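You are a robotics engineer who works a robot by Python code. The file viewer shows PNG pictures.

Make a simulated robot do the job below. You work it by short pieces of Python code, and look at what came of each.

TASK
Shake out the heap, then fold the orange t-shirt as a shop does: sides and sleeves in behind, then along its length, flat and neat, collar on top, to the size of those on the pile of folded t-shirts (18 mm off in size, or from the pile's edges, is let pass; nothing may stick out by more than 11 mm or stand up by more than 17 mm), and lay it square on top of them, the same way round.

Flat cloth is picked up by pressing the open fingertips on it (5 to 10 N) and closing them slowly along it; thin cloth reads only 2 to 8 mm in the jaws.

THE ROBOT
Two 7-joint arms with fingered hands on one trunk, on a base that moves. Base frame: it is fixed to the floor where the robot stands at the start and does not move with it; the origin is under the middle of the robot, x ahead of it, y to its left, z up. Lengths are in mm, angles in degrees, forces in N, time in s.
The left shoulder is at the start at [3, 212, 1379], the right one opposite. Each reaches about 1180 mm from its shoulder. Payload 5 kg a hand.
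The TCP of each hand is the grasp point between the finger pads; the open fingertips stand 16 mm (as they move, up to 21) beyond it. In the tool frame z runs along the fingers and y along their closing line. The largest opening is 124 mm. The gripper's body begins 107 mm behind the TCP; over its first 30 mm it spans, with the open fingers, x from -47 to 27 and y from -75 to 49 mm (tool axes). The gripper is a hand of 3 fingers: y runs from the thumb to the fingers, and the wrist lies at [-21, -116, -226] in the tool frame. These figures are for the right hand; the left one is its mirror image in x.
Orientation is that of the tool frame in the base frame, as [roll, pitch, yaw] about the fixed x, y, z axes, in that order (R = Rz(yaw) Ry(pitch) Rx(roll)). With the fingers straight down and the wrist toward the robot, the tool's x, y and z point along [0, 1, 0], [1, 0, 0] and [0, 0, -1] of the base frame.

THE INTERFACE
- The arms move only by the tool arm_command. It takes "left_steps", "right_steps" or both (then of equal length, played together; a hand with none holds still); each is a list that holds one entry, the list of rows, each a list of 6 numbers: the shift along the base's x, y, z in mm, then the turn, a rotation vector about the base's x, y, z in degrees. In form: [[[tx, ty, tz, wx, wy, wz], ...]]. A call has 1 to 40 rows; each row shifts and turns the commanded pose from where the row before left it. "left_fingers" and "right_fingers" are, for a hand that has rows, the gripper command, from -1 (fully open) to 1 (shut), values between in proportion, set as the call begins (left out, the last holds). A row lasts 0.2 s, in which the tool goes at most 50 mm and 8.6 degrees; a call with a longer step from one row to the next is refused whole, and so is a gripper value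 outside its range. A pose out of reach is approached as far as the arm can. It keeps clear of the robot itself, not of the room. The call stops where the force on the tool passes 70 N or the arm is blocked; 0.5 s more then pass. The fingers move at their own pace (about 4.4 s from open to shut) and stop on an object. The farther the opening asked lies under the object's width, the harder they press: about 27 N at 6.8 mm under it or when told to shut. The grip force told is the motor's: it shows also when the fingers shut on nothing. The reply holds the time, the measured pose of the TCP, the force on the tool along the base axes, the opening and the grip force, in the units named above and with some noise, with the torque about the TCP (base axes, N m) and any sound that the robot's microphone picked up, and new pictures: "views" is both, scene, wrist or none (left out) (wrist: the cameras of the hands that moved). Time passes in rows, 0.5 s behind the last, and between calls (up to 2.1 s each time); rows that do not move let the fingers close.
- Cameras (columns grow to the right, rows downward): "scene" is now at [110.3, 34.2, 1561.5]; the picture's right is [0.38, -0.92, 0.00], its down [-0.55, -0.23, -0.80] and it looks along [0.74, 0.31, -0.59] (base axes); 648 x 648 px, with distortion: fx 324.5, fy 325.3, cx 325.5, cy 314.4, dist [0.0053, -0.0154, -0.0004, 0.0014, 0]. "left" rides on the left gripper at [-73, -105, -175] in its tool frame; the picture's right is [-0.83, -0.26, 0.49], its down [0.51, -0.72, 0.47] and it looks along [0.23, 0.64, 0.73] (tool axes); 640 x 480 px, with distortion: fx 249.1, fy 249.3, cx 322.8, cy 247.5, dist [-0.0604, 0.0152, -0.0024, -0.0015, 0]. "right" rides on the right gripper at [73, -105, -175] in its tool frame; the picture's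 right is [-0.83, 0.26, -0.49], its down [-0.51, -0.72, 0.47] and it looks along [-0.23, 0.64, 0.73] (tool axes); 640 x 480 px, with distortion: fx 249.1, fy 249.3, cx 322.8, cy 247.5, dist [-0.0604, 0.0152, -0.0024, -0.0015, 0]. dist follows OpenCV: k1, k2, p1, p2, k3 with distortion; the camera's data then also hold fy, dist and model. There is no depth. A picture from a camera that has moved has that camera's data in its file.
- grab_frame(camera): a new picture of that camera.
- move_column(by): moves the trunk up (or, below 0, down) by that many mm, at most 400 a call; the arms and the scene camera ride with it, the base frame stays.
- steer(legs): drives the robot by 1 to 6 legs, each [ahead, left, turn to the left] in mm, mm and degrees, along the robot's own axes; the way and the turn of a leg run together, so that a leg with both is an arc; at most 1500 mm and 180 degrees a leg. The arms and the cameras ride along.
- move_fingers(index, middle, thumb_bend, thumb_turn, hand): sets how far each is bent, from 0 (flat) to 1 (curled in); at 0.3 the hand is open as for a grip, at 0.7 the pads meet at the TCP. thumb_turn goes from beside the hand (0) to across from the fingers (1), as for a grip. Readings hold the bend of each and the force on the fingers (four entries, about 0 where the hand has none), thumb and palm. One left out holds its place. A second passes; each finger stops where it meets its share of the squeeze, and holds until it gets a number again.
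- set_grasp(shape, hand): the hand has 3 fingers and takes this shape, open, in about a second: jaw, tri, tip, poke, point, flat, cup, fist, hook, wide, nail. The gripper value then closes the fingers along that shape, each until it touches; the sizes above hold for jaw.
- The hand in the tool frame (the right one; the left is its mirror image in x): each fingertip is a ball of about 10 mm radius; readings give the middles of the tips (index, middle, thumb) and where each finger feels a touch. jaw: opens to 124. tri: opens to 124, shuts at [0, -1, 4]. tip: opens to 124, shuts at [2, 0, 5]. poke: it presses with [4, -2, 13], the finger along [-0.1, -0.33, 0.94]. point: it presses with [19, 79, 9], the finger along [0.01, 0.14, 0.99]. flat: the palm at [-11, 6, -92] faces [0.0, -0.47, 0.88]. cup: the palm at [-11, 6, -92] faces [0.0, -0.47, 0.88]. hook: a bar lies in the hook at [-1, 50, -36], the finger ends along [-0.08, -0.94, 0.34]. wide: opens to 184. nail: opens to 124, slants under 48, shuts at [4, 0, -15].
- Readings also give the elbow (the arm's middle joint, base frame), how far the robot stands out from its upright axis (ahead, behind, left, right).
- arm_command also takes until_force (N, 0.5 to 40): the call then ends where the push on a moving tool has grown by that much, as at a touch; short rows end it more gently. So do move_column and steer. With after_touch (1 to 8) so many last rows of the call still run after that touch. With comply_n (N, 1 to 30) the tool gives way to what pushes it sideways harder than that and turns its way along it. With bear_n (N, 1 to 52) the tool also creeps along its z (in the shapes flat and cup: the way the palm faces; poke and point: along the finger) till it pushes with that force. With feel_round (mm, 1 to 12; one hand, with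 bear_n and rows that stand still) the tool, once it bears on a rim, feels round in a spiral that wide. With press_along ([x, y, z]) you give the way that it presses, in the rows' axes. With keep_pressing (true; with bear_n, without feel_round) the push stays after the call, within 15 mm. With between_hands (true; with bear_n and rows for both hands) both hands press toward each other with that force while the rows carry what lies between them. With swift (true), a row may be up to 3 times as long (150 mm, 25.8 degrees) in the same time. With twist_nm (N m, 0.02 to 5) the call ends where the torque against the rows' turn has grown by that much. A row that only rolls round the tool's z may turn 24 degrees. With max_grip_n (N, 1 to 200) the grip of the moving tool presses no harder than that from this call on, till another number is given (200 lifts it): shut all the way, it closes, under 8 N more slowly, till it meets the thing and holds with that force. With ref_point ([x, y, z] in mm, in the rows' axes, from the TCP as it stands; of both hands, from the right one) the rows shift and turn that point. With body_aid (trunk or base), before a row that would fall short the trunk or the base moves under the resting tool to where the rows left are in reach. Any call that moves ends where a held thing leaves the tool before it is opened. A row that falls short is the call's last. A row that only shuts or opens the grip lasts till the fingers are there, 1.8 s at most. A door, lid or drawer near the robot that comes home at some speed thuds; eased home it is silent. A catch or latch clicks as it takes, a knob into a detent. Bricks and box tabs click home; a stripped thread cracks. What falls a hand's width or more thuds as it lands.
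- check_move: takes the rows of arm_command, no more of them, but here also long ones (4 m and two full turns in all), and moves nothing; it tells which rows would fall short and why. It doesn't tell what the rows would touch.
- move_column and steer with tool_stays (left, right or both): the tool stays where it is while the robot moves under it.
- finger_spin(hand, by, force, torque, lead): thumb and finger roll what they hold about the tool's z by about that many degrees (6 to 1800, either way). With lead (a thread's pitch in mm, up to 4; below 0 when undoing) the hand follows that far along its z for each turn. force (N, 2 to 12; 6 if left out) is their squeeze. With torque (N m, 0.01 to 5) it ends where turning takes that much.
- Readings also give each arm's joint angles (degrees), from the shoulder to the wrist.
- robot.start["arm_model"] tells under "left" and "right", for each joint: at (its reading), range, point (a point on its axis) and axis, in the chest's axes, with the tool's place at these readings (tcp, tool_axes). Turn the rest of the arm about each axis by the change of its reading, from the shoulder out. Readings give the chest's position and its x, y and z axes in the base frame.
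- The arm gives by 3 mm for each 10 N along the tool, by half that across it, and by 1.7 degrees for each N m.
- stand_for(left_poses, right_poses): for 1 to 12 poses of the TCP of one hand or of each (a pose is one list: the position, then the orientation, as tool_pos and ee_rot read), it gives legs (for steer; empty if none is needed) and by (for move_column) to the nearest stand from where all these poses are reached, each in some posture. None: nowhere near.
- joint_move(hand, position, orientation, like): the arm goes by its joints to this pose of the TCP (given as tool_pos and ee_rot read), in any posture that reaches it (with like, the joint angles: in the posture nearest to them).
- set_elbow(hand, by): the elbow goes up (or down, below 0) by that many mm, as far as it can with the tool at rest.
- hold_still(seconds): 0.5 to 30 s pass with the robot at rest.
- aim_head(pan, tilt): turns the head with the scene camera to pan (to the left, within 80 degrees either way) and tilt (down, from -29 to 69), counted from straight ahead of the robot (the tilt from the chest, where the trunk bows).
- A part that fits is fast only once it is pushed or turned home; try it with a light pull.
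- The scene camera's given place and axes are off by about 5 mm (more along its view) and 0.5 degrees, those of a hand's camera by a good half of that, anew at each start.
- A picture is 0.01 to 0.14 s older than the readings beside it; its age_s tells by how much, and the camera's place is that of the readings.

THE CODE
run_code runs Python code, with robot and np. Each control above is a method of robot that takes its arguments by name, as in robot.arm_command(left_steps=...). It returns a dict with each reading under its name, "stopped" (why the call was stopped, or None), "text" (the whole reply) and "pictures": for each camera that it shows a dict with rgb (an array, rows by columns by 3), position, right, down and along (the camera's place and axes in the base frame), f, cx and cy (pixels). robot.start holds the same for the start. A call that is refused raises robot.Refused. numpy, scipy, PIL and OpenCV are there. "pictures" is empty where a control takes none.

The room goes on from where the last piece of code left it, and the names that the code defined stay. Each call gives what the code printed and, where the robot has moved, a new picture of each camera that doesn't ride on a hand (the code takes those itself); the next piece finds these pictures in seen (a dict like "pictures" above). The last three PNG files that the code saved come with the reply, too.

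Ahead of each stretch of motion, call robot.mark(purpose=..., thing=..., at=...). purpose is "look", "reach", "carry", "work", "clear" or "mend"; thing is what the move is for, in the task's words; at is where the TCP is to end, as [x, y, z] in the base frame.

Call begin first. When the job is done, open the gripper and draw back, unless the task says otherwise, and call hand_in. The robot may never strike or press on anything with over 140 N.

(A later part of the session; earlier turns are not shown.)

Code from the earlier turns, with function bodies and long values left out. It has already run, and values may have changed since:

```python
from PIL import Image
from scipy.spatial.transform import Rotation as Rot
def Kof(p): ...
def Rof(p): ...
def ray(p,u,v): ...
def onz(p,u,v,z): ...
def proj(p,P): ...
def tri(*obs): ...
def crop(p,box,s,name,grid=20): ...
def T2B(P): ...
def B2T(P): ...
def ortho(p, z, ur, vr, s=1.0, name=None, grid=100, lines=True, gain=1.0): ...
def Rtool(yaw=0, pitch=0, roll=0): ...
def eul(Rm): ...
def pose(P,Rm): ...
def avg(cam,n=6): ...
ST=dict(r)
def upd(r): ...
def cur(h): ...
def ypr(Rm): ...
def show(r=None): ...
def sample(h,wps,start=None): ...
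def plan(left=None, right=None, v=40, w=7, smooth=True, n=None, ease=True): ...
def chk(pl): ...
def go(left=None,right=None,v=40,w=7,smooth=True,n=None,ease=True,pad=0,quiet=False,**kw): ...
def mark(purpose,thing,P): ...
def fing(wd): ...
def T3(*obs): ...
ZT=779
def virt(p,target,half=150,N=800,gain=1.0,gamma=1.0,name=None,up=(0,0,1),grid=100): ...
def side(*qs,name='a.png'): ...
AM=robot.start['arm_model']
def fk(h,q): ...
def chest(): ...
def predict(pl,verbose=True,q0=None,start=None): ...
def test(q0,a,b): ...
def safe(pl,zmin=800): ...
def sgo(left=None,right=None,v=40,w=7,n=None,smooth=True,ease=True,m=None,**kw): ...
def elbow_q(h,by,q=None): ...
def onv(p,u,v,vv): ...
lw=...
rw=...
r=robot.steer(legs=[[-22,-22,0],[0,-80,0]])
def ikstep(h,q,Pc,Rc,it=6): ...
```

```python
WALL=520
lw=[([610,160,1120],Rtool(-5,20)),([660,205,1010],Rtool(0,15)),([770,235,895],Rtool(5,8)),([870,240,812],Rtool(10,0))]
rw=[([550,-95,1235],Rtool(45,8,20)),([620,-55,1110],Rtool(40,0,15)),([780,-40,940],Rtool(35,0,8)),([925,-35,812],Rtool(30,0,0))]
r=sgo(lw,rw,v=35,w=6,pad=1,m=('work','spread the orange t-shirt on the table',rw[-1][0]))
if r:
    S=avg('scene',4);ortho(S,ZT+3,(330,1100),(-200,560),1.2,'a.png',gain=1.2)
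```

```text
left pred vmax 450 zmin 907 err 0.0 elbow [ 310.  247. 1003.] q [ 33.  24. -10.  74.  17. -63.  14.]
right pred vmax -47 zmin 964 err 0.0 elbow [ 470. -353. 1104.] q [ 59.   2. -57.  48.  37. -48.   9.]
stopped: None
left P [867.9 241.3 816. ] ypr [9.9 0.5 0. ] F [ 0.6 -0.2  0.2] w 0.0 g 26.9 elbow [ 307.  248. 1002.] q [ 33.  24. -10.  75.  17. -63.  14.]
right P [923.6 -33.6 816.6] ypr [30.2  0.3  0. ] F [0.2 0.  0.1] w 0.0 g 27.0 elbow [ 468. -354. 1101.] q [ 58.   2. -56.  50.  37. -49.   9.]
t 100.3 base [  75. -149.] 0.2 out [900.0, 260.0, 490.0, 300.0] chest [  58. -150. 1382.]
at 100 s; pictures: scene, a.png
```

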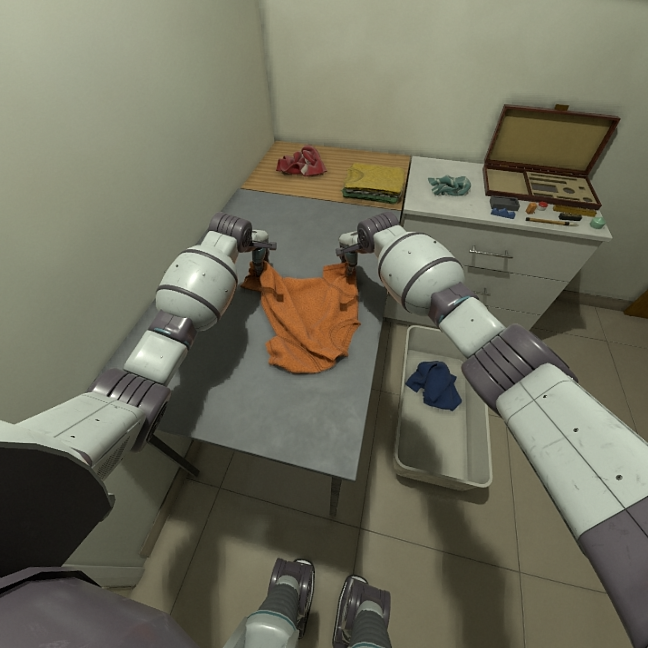

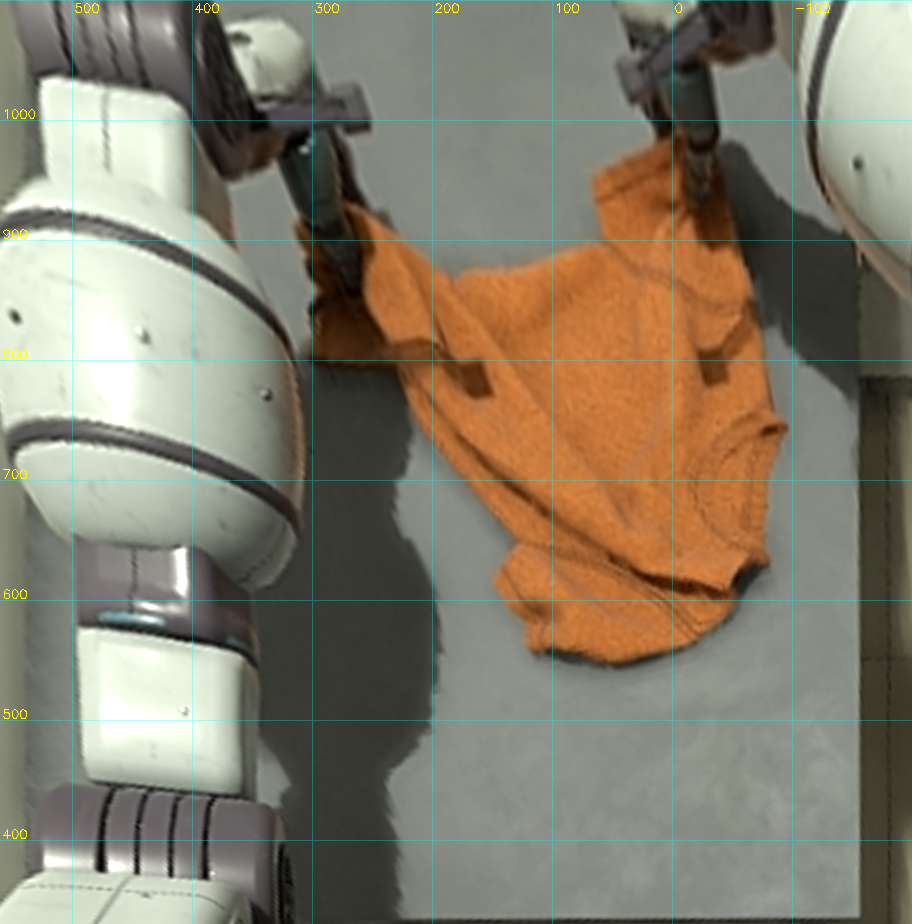

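```python
mark('clear','hem of the orange t-shirt',[820,330,960])
r=robot.arm_command(left_steps=[[[0]*6]*5+[[0,0,3,0,0,0]]*4],left_fingers=fing(64));upd(r)
r=sgo([([865,255,890],Rtool(10,0)),([810,340,970],Rtool(15,0))],None,v=30,pad=1)
S=avg('scene',4);Lp=avg('left',4);Rp=avg('right',4)
side(ortho(Lp,ZT+10,(600,1020),(0,420),2,gain=1.1,grid=50),ortho(S,ZT+10,(600,1020),(0,420),2,gain=1.2,grid=50))
Image.fromarray(np.hstack([Lp['rgb'],Rp['rgb']])).save('b.png')
```

```text
left pred vmax 425 zmin 931 err 0.0 elbow [ 281.  323. 1032.] q [ 31.  33.  -1.  91.  24. -80.  15.]
stopped: None
left P [809.2 340.3 969.2] ypr [15.2 -0.3  0. ] F [ 0.8 -0.2  0.1] w 63.8 g 0.2 elbow [ 281.  323. 1032.] q [ 32.  33.  -1.  91.  24. -80.  15.]
right P [923.5 -33.7 816.3] ypr [30.2  0.3  0. ] F [-0.1  0.  -0.1] w 0.0 g 27.0 elbow [ 468. -354. 1101.] q [ 58.   2. -56.  50.  37. -49.   9.]
t 106.0 base [  75. -149.] 0.2 out [900.0, 260.0, 570.0, 300.0] chest [  58. -150. 1382.]
at 106 s; pictures: scene, a.png, b.png
```

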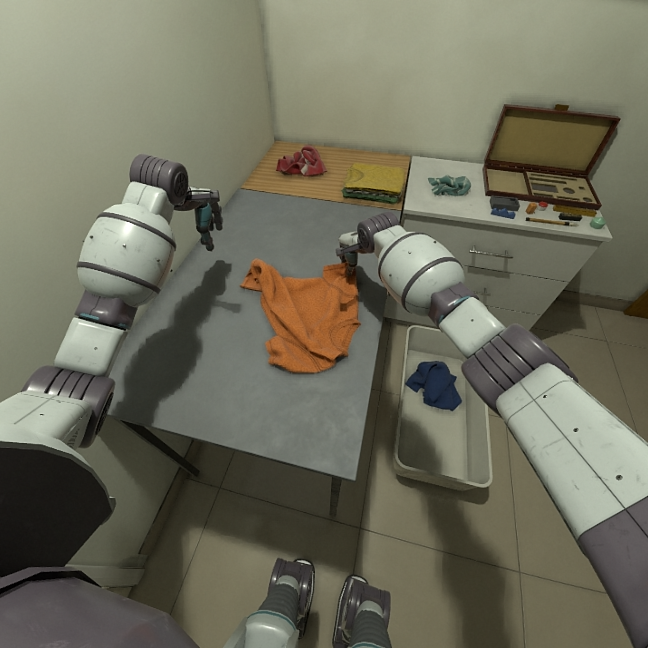

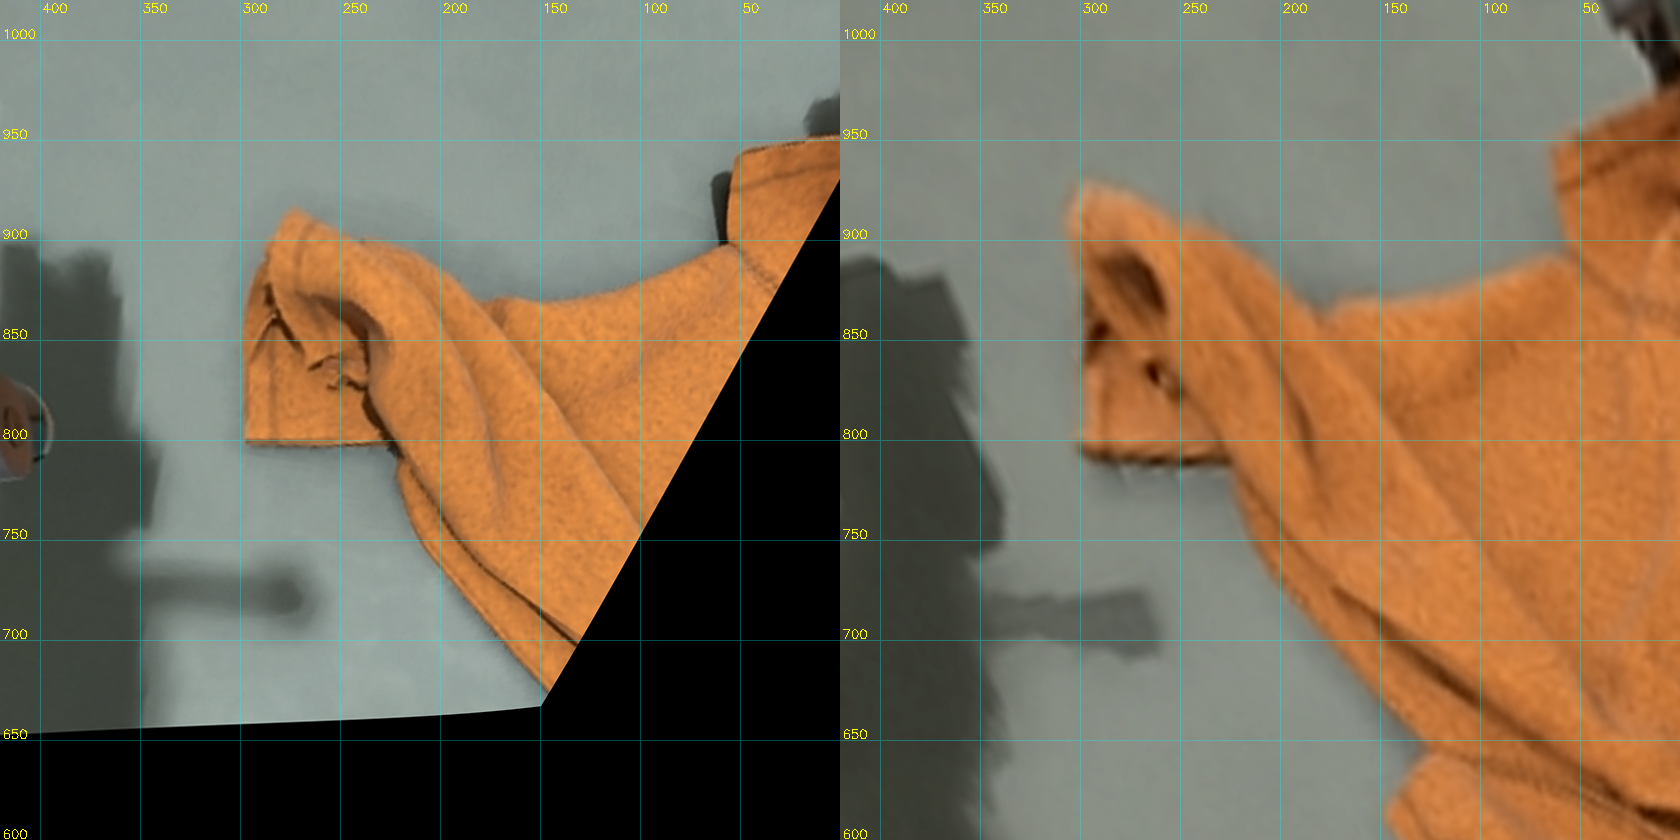

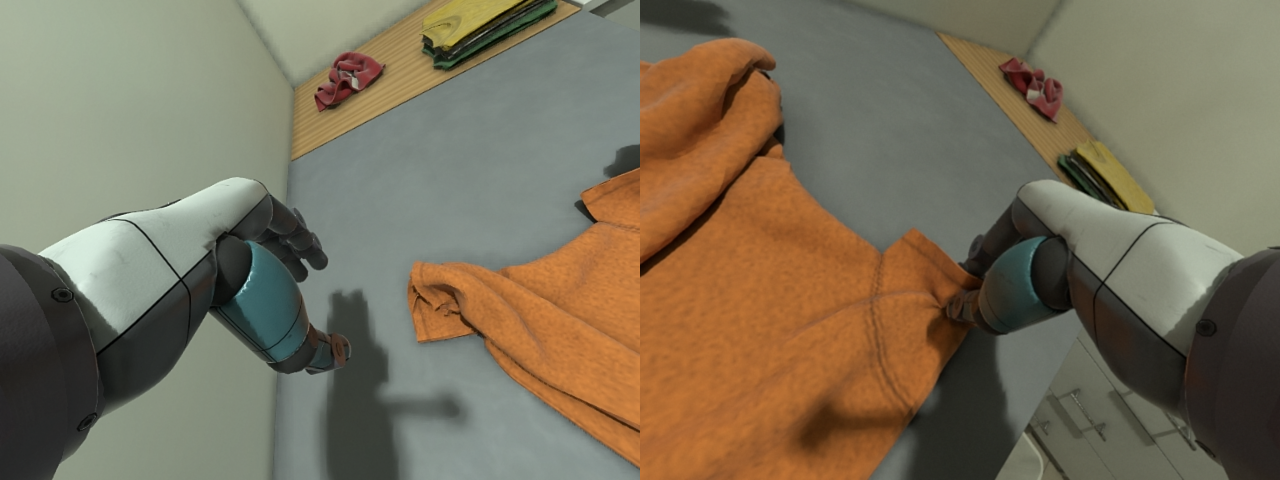

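```python
Lp=avg('left',8);Rp=avg('right',8)
crop(Lp,(395,245,545,385),7,'a.png',grid=10);crop(Rp,(0,20,200,240),5,'b.png',grid=20)
ortho(Rp,ZT+5,(560,1020),(-140,360),2,'c.png',gain=1.3,grid=50)
```

```text
at 106 s; pictures: a.png, b.png, c.png
```

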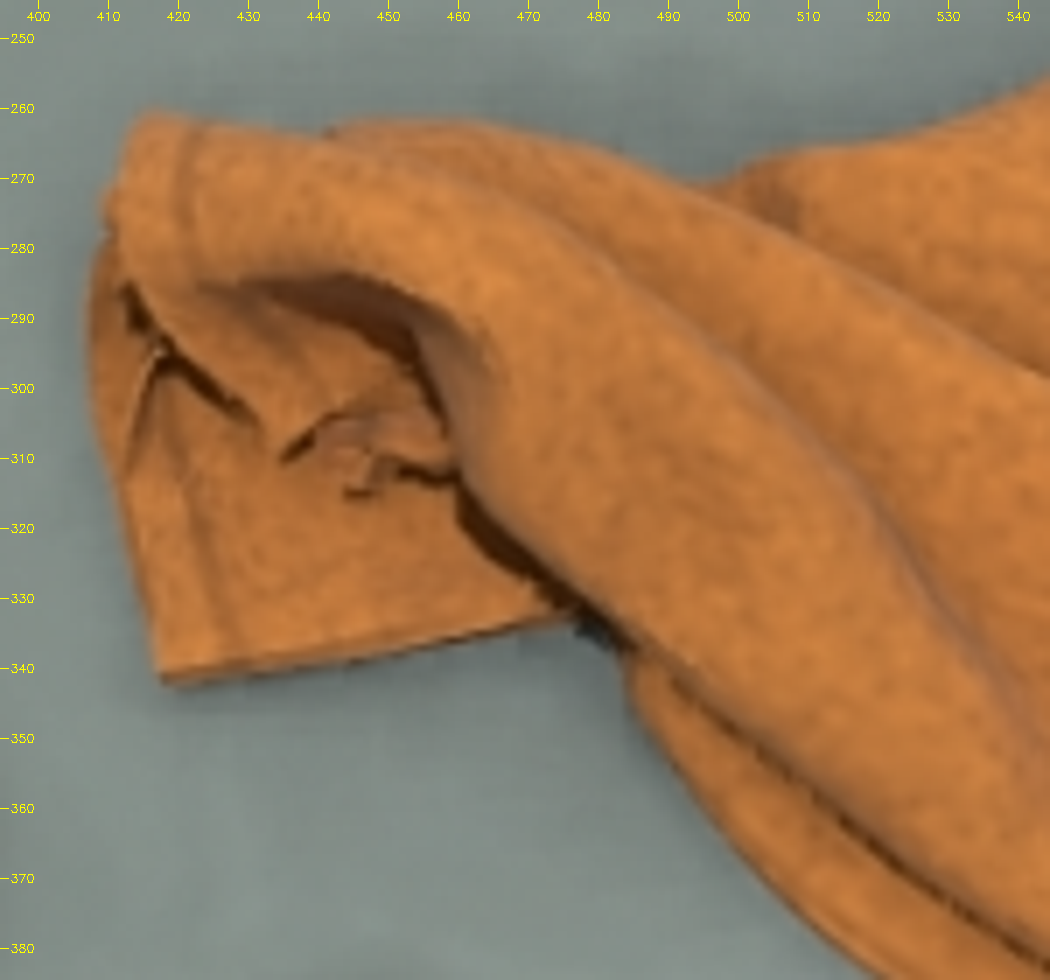

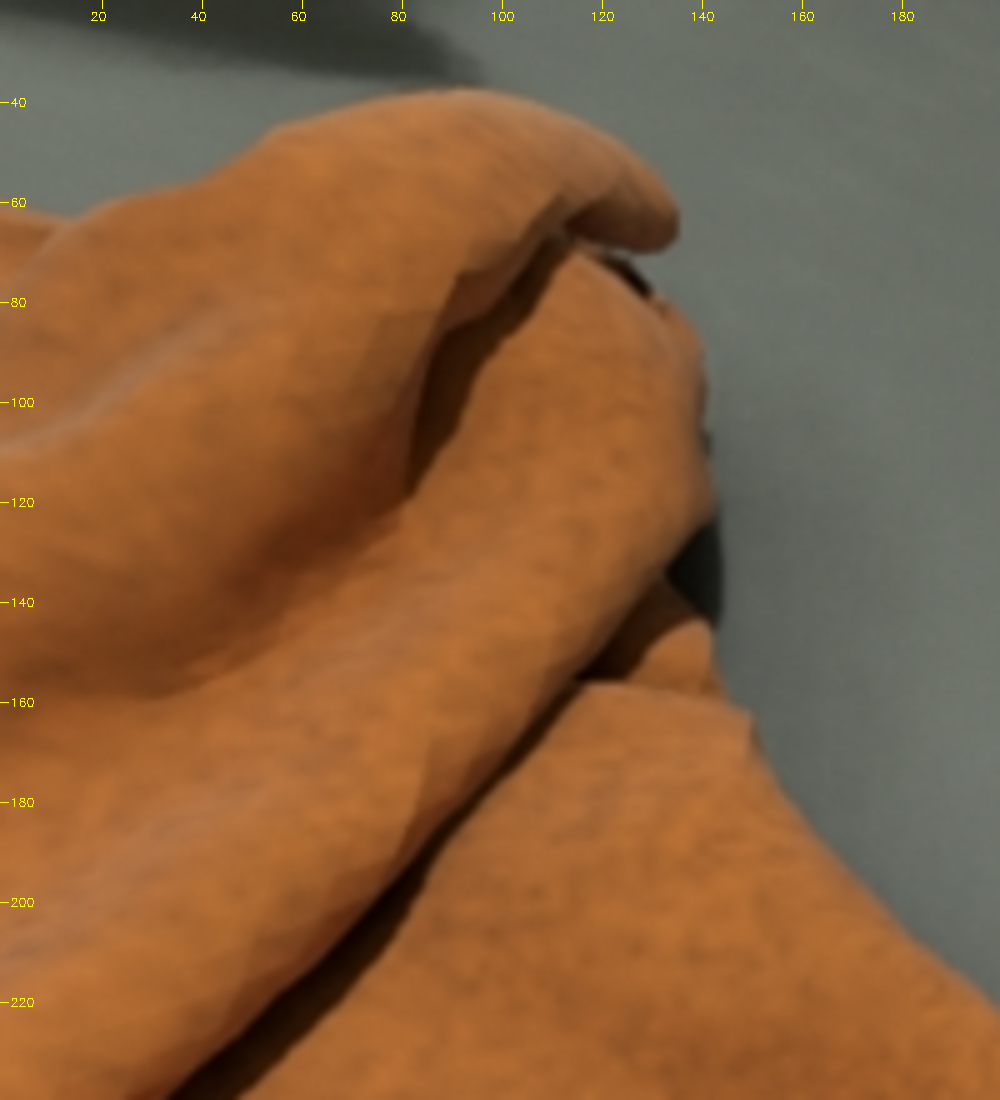

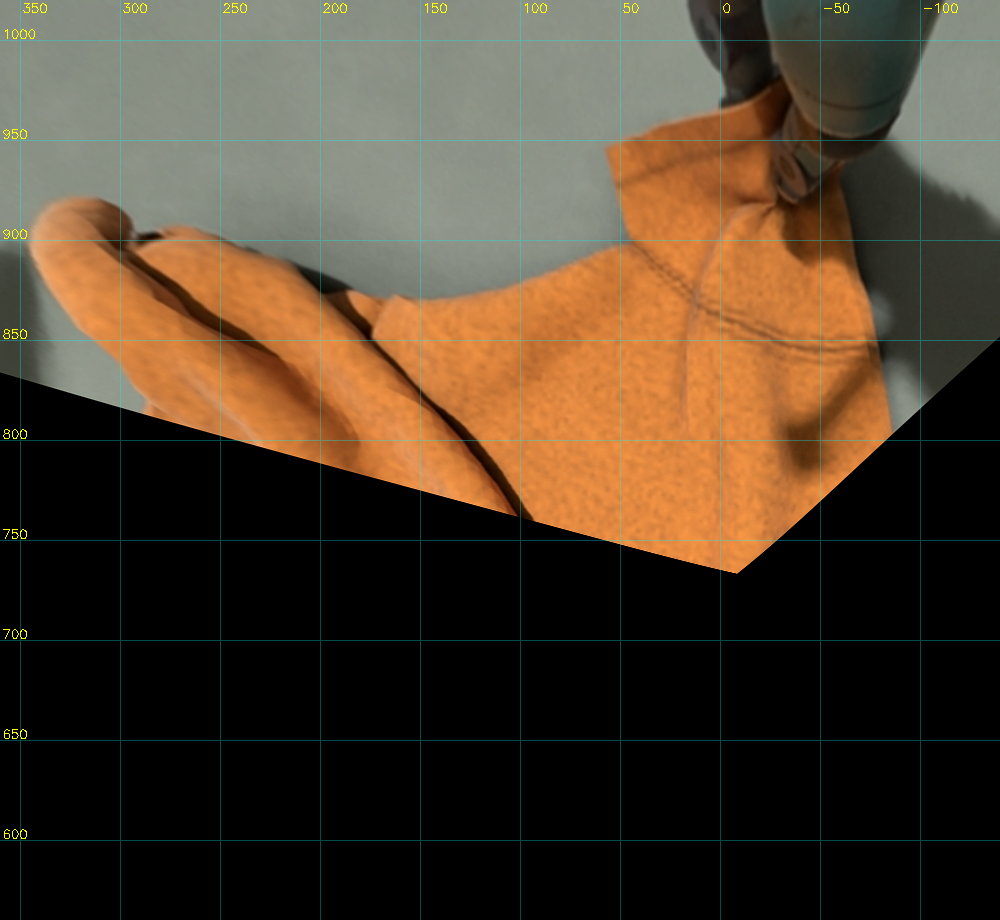

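```python
r=sgo([([820,278,870],Rtool(25,0)),([823,272,808],Rtool(25,0))],None,v=28,left_fingers=fing(32),m=('reach','hem corner of the orange t-shirt',[823,272,795]),quiet=True)
r=robot.arm_command(left_steps=[[[0,0,-2.5,0,0,0]]*10],until_force=5);show(r)
r=robot.arm_command(left_steps=[[[0]*6]*4],bear_n=7);show(r);print(ST['left_finger forces'],ST['left_fingertips'])
La=avg('left',3)
r=robot.arm_command(left_steps=[[[0]*6]*8],left_fingers=1,bear_n=7);show(r);print(ST['left_finger forces'],ST['left_fingertips'])
Lb=avg('left',3)
r=sgo([([835,278,905],Rtool(15,0))],None,v=22,m=('work','shake out the orange t-shirt',[835,278,905]))
Lc=avg('left',3)
side(*[crop(p,(260,220,440,420),3,'a.png') for p in (La,Lb,Lc)])
Rp=avg('right',3);Image.fromarray(np.hstack([Lc['rgb'],Rp['rgb']])).save('b.png')
```

```text
left pred vmax 416 zmin 906 err 0.0 elbow [269. 247. 981.] q [ 27.  23.  -6.  82.   7. -68.  29.]
stopped: stopped in row 7 (left hand): the force on the tool changed by as much as was asked; the commanded pose now lies on the row's line, as far along as the tool got
left P [824.4 272.5 799.9] ypr [25.1  0.3 -0.3] F [ 0.5 -0.1  0.7] w 32.7 g 0.0 elbow [268. 243. 979.] q [ 27.  23.  -6.  81.   7. -67.  29.]
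right P [923.7 -33.7 816.3] ypr [30.2  0.3  0. ] F [-0.2 -0.  -0.3] w 0.0 g 27.7 elbow [ 468. -354. 1101.] q [ 58.   2. -56.  50.  37. -49.   9.]
t 110.7 base [  75. -149.] 0.2 out [900.0, 260.0, 490.0, 300.0] chest [  58. -150. 1382.]
stopped: None
left P [824.8 271.7 796.9] ypr [25.2  0.5 -0.4] F [0.4 1.1 4.9] w 33.1 g 0.0 elbow [268. 242. 978.] q [ 27.  23.  -6.  81.   6. -66.  29.]
right P [923.  -33.8 816.5] ypr [30.2  0.3  0. ] F [-0.2 -0.2  0. ] w 0.0 g 26.8 elbow [ 468. -354. 1102.] q [ 58.   2. -56.  50.  37. -49.   9.]
t 111.8 base [  75. -149.] 0.2 out [900.0, 260.0, 490.0, 300.0] chest [  57. -151. 1382.]
[0.0, 0.0, 0.0, 0.1, 0.1, 0.1] [[-9.4, 25.0, 5.0], [14.8, 26.2, 4.7], [0.1, -27.1, 3.4]]
stopped: None
left P [825.4 271.6 795.3] ypr [25.1  0.5 -0.3] F [-0.1 -0.5  6.5] w 0.0 g 27.3 elbow [268. 242. 978.] q [ 27.  23.  -6.  80.   6. -66.  29.]
right P [923.1 -34.  816.8] ypr [30.2  0.3  0. ] F [-0.3  0.1  0.2] w 0.0 g 26.8 elbow [ 468. -354. 1101.] q [ 58.   2. -56.  50.  37. -49.   9.]
t 115.6 base [  75. -149.] 0.2 out [900.0, 260.0, 490.0, 300.0] chest [  57. -151. 1382.]
[0.0, 0.0, 0.0, 0.0, 0.0, 0.1] [[-8.4, 12.3, 4.5], [17.2, 1.8, 5.7], [-1.8, -5.6, 3.3]]
left pred vmax 370 zmin 905 err 0.0 elbow [ 291.  280. 1011.] q [ 32.  28.  -6.  87.  18. -75.  18.]
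stopped: None
left P [832.8 277.8 900.4] ypr [15.  -0.2  0.2] F [ 0.4 -0.4 -0.6] w 0.0 g 26.6 elbow [ 290.  279. 1009.] q [ 31.  28.  -6.  87.  18. -75.  18.]
right P [925.  -33.4 822.3] ypr [30.2  0.3  0. ] F [-0.1  0.   0.2] w 0.0 g 26.8 elbow [ 470. -355. 1103.] q [ 59.   3. -55.  50.  37. -49.   9.]
t 117.6 base [  75. -149.] 0.2 out [910.0, 260.0, 520.0, 300.0] chest [  58. -151. 1382.]
at 118 s; pictures: scene, a.png, b.png
```

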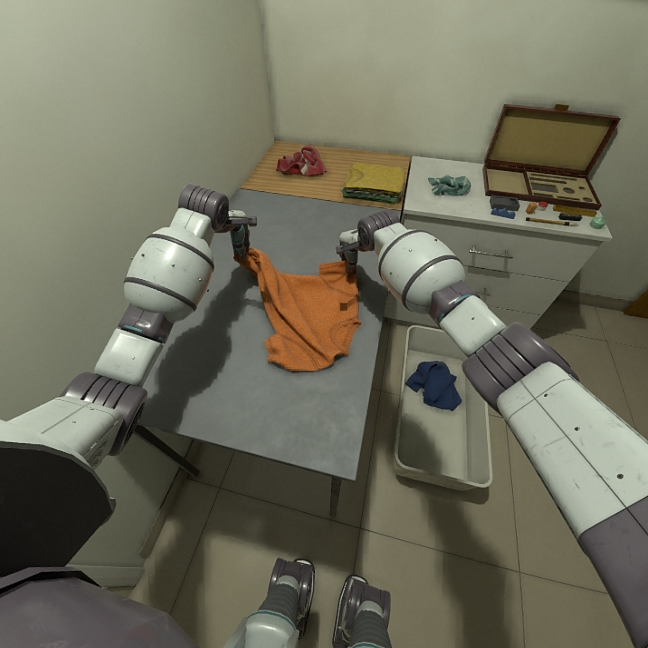

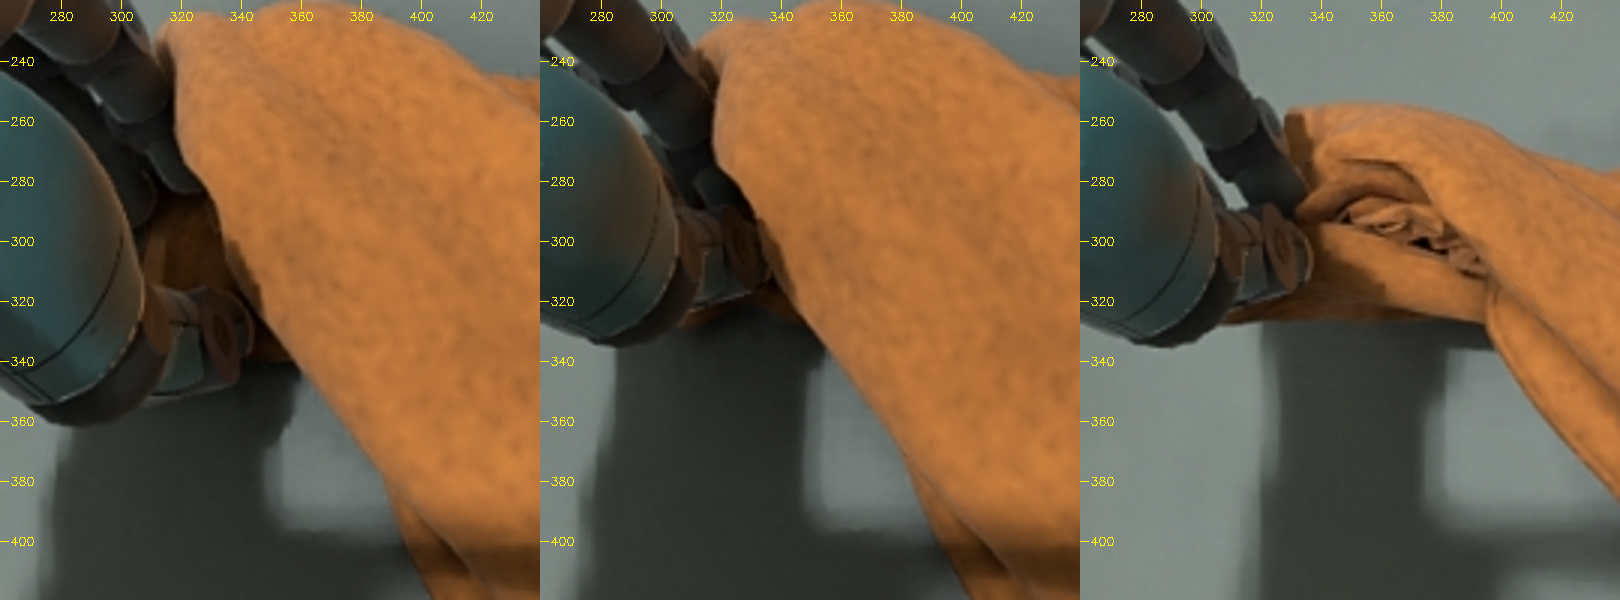

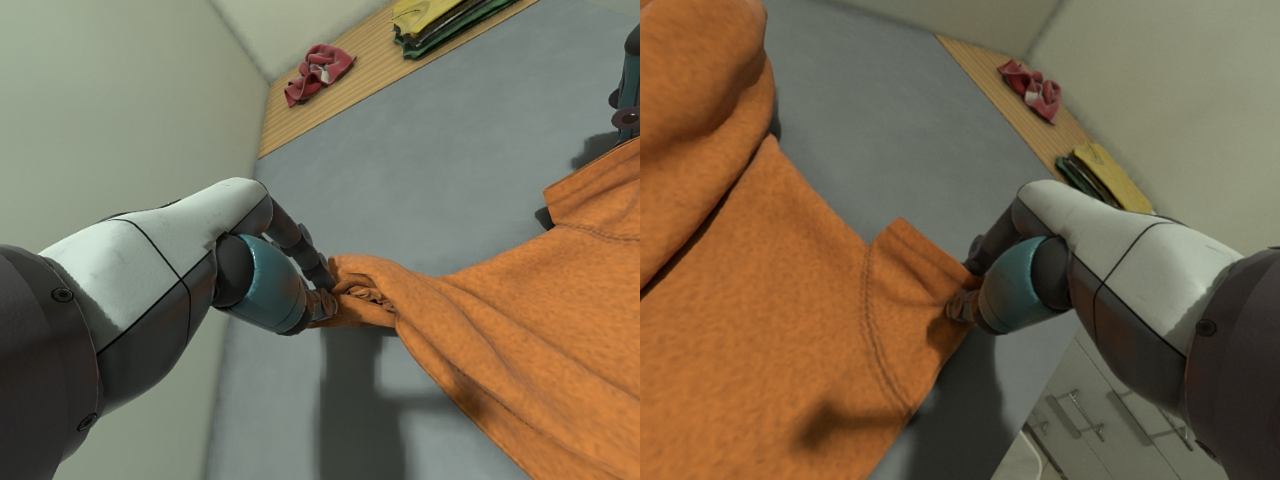

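```python
lw=[([810,275,1100],Rtool(5,15)),([790,270,1290],Rtool(-5,35))]
rw=[([850,-45,1080],Rtool(30,12)),([790,-65,1320],Rtool(25,30))]
r=sgo(lw,rw,v=40,m=('work','shake out the orange t-shirt',lw[-1][0]))
if r:
    rows=[]
    for i in range(2): rows+=[[0,0,130,0,0,0],[0]*6,[0,0,-130,0,0,0],[0]*6]
    pl=dict(left_steps=[rows+[[0]*6]*3],right_steps=[rows+[[0]*6]*3])
    res=predict({k:[np.array(v[0],float)] for k,v in pl.items()})
    if res['left'][0]<WALL-10:
        r=robot.arm_command(**pl,swift=True);show(r)
    r=robot.aim_head(pan=18,tilt=42);upd(r)
    S=avg('scene',4);Lp=avg('left',3);Rp=avg('right',3)
    virt(S,[790,100,1130],300,gain=1.3,gamma=.8,name='a.png');Image.fromarray(np.hstack([Lp['rgb'],Rp['rgb']])).save('b.png')
```

```text
left pred vmax 440 zmin 934 err 0.0 elbow [ 288.  360. 1068.] q [ 35.  38.   9. 116.  40. -72.   7.]
right pred vmax -48 zmin 976 err 0.0 elbow [ 489. -491. 1169.] q [ 66.  18. -43. 113.  26. -80.  35.]
stopped: None
left P [ 791.5  269.9 1288.9] ypr [-5.1 34.8  0.2] F [ 0.2 -0.7  0.2] w 0.0 g 25.9 elbow [ 288.  363. 1071.] q [ 35.  38.   8. 116.  40. -72.   7.]
right P [ 792.3  -65.6 1325.2] ypr [24.8 30.4 -0.1] F [-0.   0.2  0. ] w 0.0 g 26.9 elbow [ 490. -489. 1171.] q [ 66.  18. -43. 113.  25. -80.  35.]
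t 121.8 base [  75. -149.] 0.2 out [760.0, 260.0, 600.0, 420.0] chest [  59. -151. 1382.]
left pred vmax 466 zmin 999 err 0.0 elbow [ 282.  373. 1078.] q [ 35.  40.   7. 116.  40. -70.   9.]
right pred vmax -109 zmin 1095 err 0.0 elbow [ 491. -488. 1170.] q [ 66.  18. -43. 113.  25. -80.  35.]
stopped: None
left P [ 791.3  270.3 1289.2] ypr [-5.1 34.8  0.2] F [ 0.4 -0.7  0.1] w 0.0 g 26.6 elbow [ 286.  364. 1072.] q [ 35.  39.   8. 116.  40. -71.   7.]
right P [ 793.   -65.3 1324.5] ypr [24.9 30.5 -0.3] F [ 0.   0.7 -0.2] w 0.0 g 26.9 elbow [ 490. -489. 1171.] q [ 66.  18. -43. 113.  25. -80.  35.]
t 125.0 base [  75. -149.] 0.2 out [760.0, 260.0, 600.0, 420.0] chest [  59. -150. 1382.]
at 127 s; pictures: scene, a.png, b.png
```

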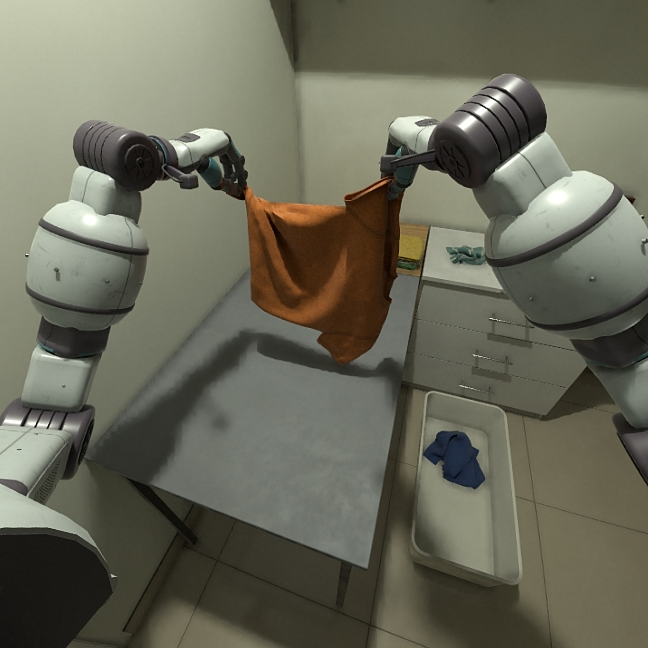

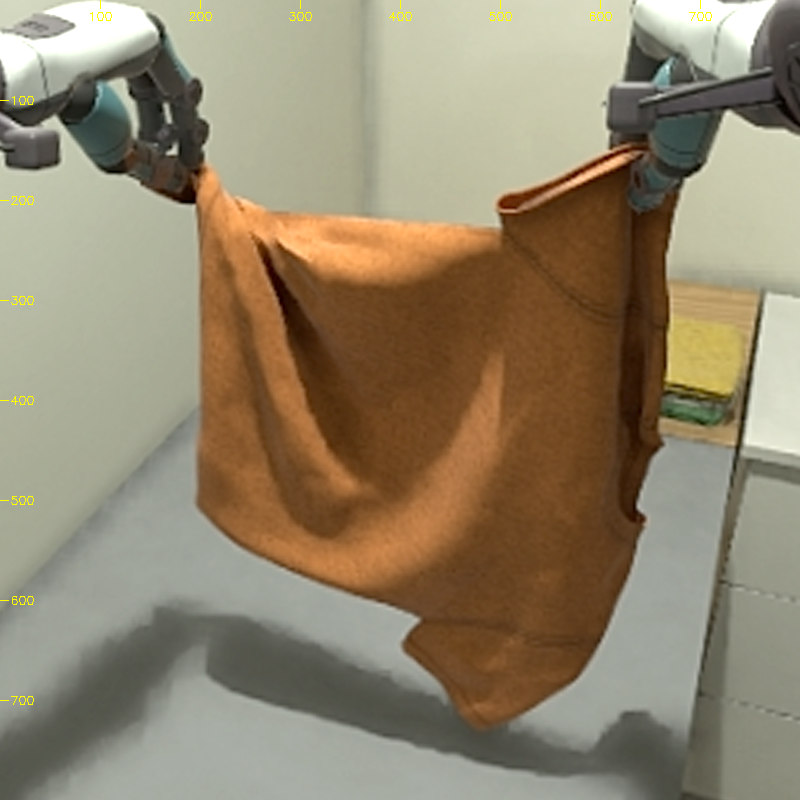

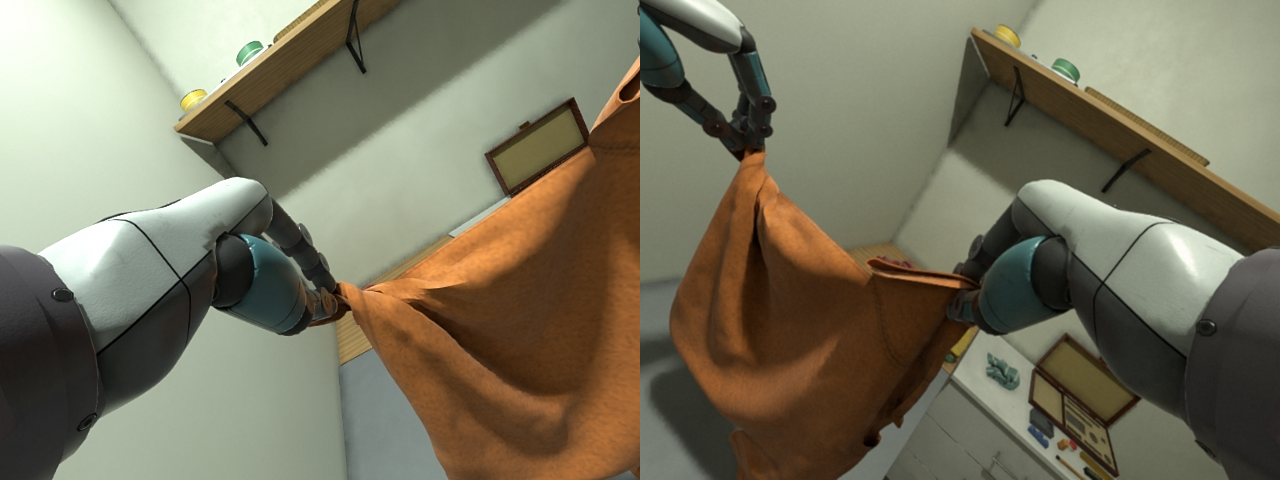

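```python
Lp=avg('left',8);Rp=avg('right',8)
VL=virt(Lp,[790,220,1250],90,gain=1.3,gamma=.8);VR=virt(Rp,[790,220,1230],110,gain=1.6,gamma=.75);side(VL,VR)
```

```text
at 127 s; pictures: a.png
```

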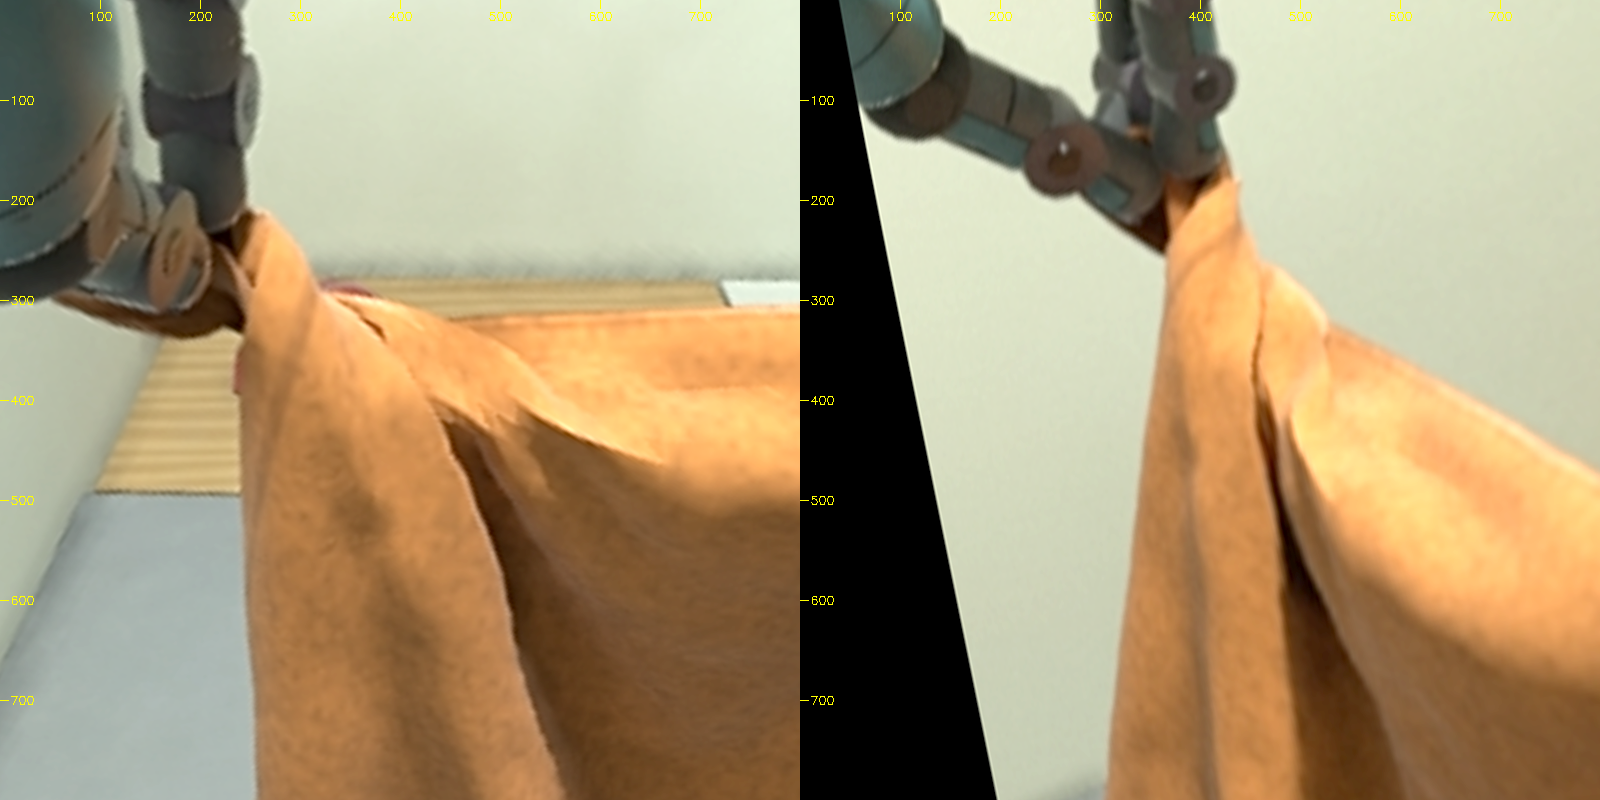

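```python
lw=[([945,280,1225],Rtool(0,40)),([860,280,1150],Rtool(0,38)),([700,280,990],Rtool(0,35)),([540,280,830],Rtool(0,35))]
rw=[([955,-55,1250],Rtool(20,38)),([865,-55,1175],Rtool(20,35)),([680,-55,1000],Rtool(20,30)),([490,-55,822],Rtool(20,25))]
predict(plan(lw,rw));chk(plan(lw,rw))
```

```text
left pred vmax 437 zmin 867 err 0.0 elbow [-123.  276. 1001.] q [-26.  26.  15. 116.  33. -15.  -3.]
right pred vmax -79 zmin 857 err 0.0 elbow [ 119. -543.  937.] q [ 10.  26. -61. 122. -33. -58.  56.]
every row is in reach
left fingertips at the last pose, as now bent (base frame): [[450.0, 422.0, 834.0], [434.0, 442.0, 828.0], [434.0, 423.0, 825.0]]
right fingertips at the last pose, as now bent (base frame): [[486.0, 104.0, 820.0], [495.0, 81.0, 819.0], [480.0, 90.0, 816.0]]
at 127 s; pictures: scene
```

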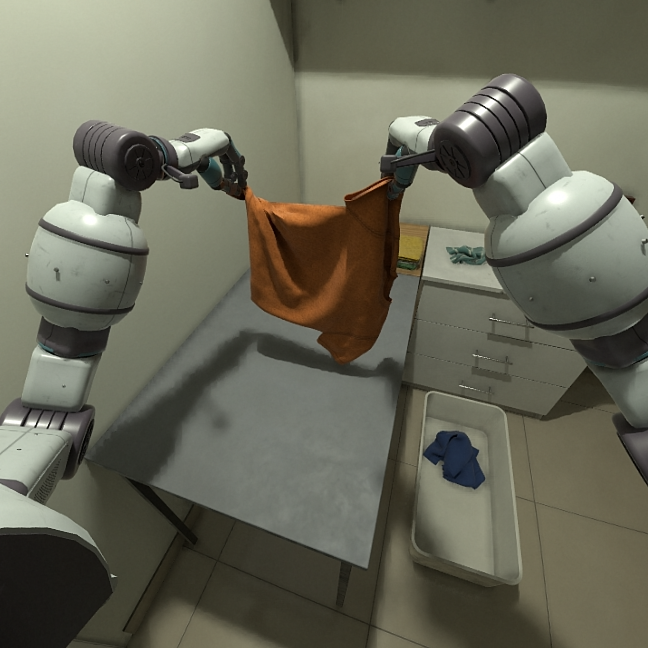

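```python
lw=[([945,280,1225],Rtool(0,40)),([860,280,1150],Rtool(0,35)),([700,280,990],Rtool(0,25)),([545,280,825],Rtool(0,15))]
rw=[([955,-55,1250],Rtool(20,38)),([865,-55,1175],Rtool(20,32)),([680,-55,1000],Rtool(20,20)),([495,-55,815],Rtool(20,10))]
r=sgo(lw,rw,v=35,pad=1,m=('work','lay the orange t-shirt face down',rw[-1][0]))
if r:
    r=robot.aim_head(pan=20,tilt=54);upd(r)
    S=avg('scene',4);Lp=avg('left',3);Rp=avg('right',3)
    ortho(S,ZT+3,(330,1100),(-200,560),1.2,'a.png',gain=1.2);Image.fromarray(np.hstack([Lp['rgb'],Rp['rgb']])).save('b.png')
```

```text
left pred vmax 437 zmin 899 err 0.0 elbow [-67. 292. 986.] q [-19.  28.  15. 119.  30. -45.   2.]
right pred vmax -63 zmin 872 err 0.0 elbow [ 193. -533.  947.] q [ 19.  25. -64. 121. -13. -72.  51.]
stopped: None
left P [545.4 280.2 824.8] ypr [ 0.2 14.9 -0.3] F [ 0.5 -0.3  0.4] w 0.0 g 27.4 elbow [-66. 291. 984.] q [-18.  28.  16. 119.  30. -46.   2.]
right P [493.9 -55.  815.2] ypr [20.2  9.8 -0. ] F [0.2 0.1 0.1] w 0.0 g 27.2 elbow [ 192. -532.  947.] q [ 19.  25. -64. 121. -12. -72.  51.]
t 133.2 base [  75. -149.] 0.2 out [510.0, 260.0, 530.0, 470.0] chest [  57. -151. 1382.]
at 134 s; pictures: scene, a.png, b.png
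```

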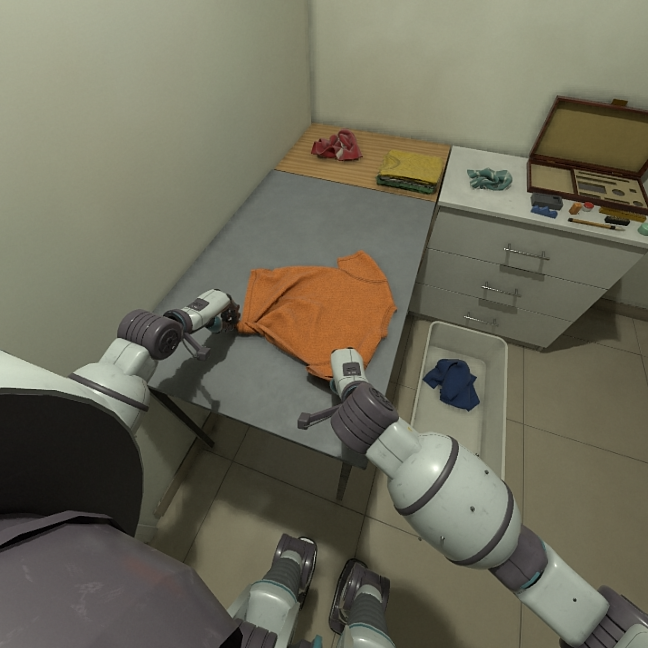

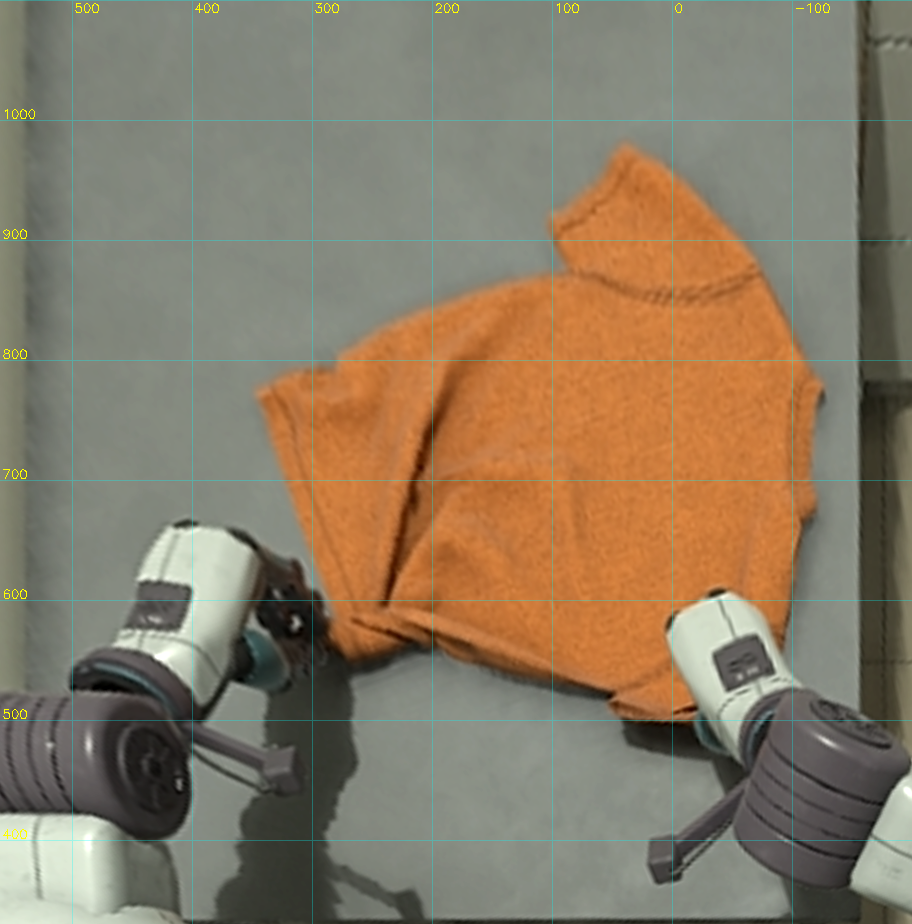

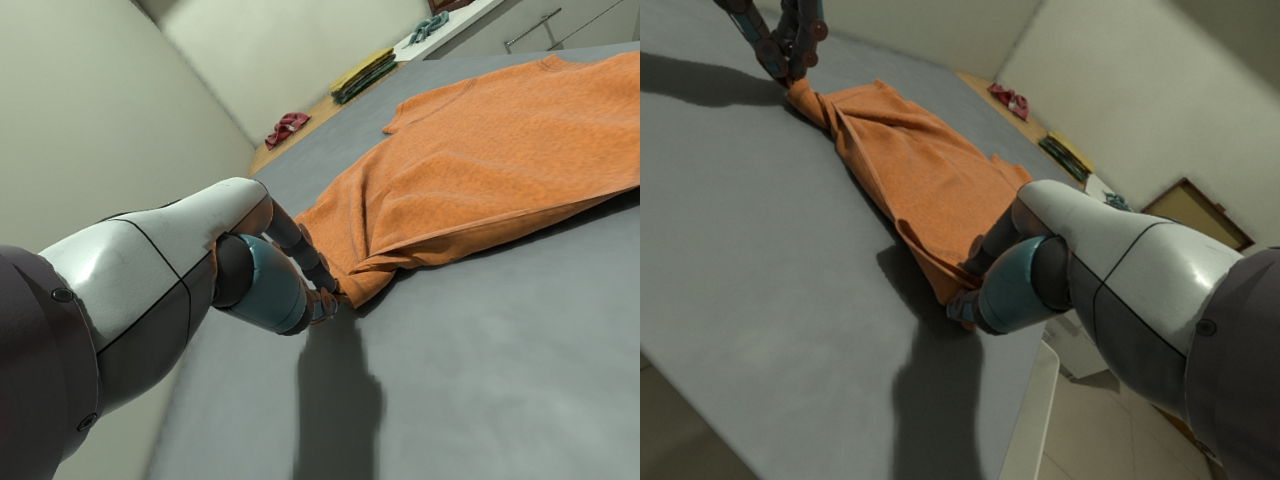

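```python
mark('clear','orange t-shirt',[560,380,1000])
r=robot.arm_command(left_steps=[[[0]*6]*6],right_steps=[[[0]*6]*6],left_fingers=fing(45),right_fingers=fing(45));upd(r)
lw=[([535,295,880],Rtool(0,12)),([600,370,1000],Rtool(10,5))]
rw=[([475,-65,870],Rtool(20,8)),([560,-215,1000],Rtool(10,5))]
r=sgo(lw,rw,v=35,pad=1)
S=avg('scene',6);Lp=avg('left',4);Rp=avg('right',4)
ortho(S,ZT+3,(380,1040),(-200,460),1.4,'a.png',gain=1.2);Image.fromarray(np.hstack([Lp['rgb'],Rp['rgb']])).save('b.png')
```

```text
left pred vmax 480 zmin 910 err 0.0 elbow [  59.  396. 1037.] q [ -3.  43.  21. 120.  38. -76.  16.]
right pred vmax -63 zmin 872 err 0.0 elbow [ 251. -607. 1006.] q [ 28.  34. -42. 137.  13. -94.  46.]
stopped: None
left P [599.5 369.9 999.5] ypr [ 9.7  5.3 -0.1] F [ 0.5 -0.1 -0.2] w 46.4 g 0.0 elbow [  57.  394. 1035.] q [ -3.  42.  21. 121.  38. -76.  16.]
right P [ 560.4 -214.8  999.1] ypr [10.   5.2  0.3] F [-0.3  0.2  0.2] w 44.1 g 0.0 elbow [ 250. -609. 1006.] q [ 28.  34. -42. 137.  13. -93.  46.]
t 139.9 base [  75. -149.] 0.2 out [600.0, 260.0, 630.0, 550.0] chest [  58. -151. 1382.]
at 140 s; pictures: scene, a.png, b.png
```

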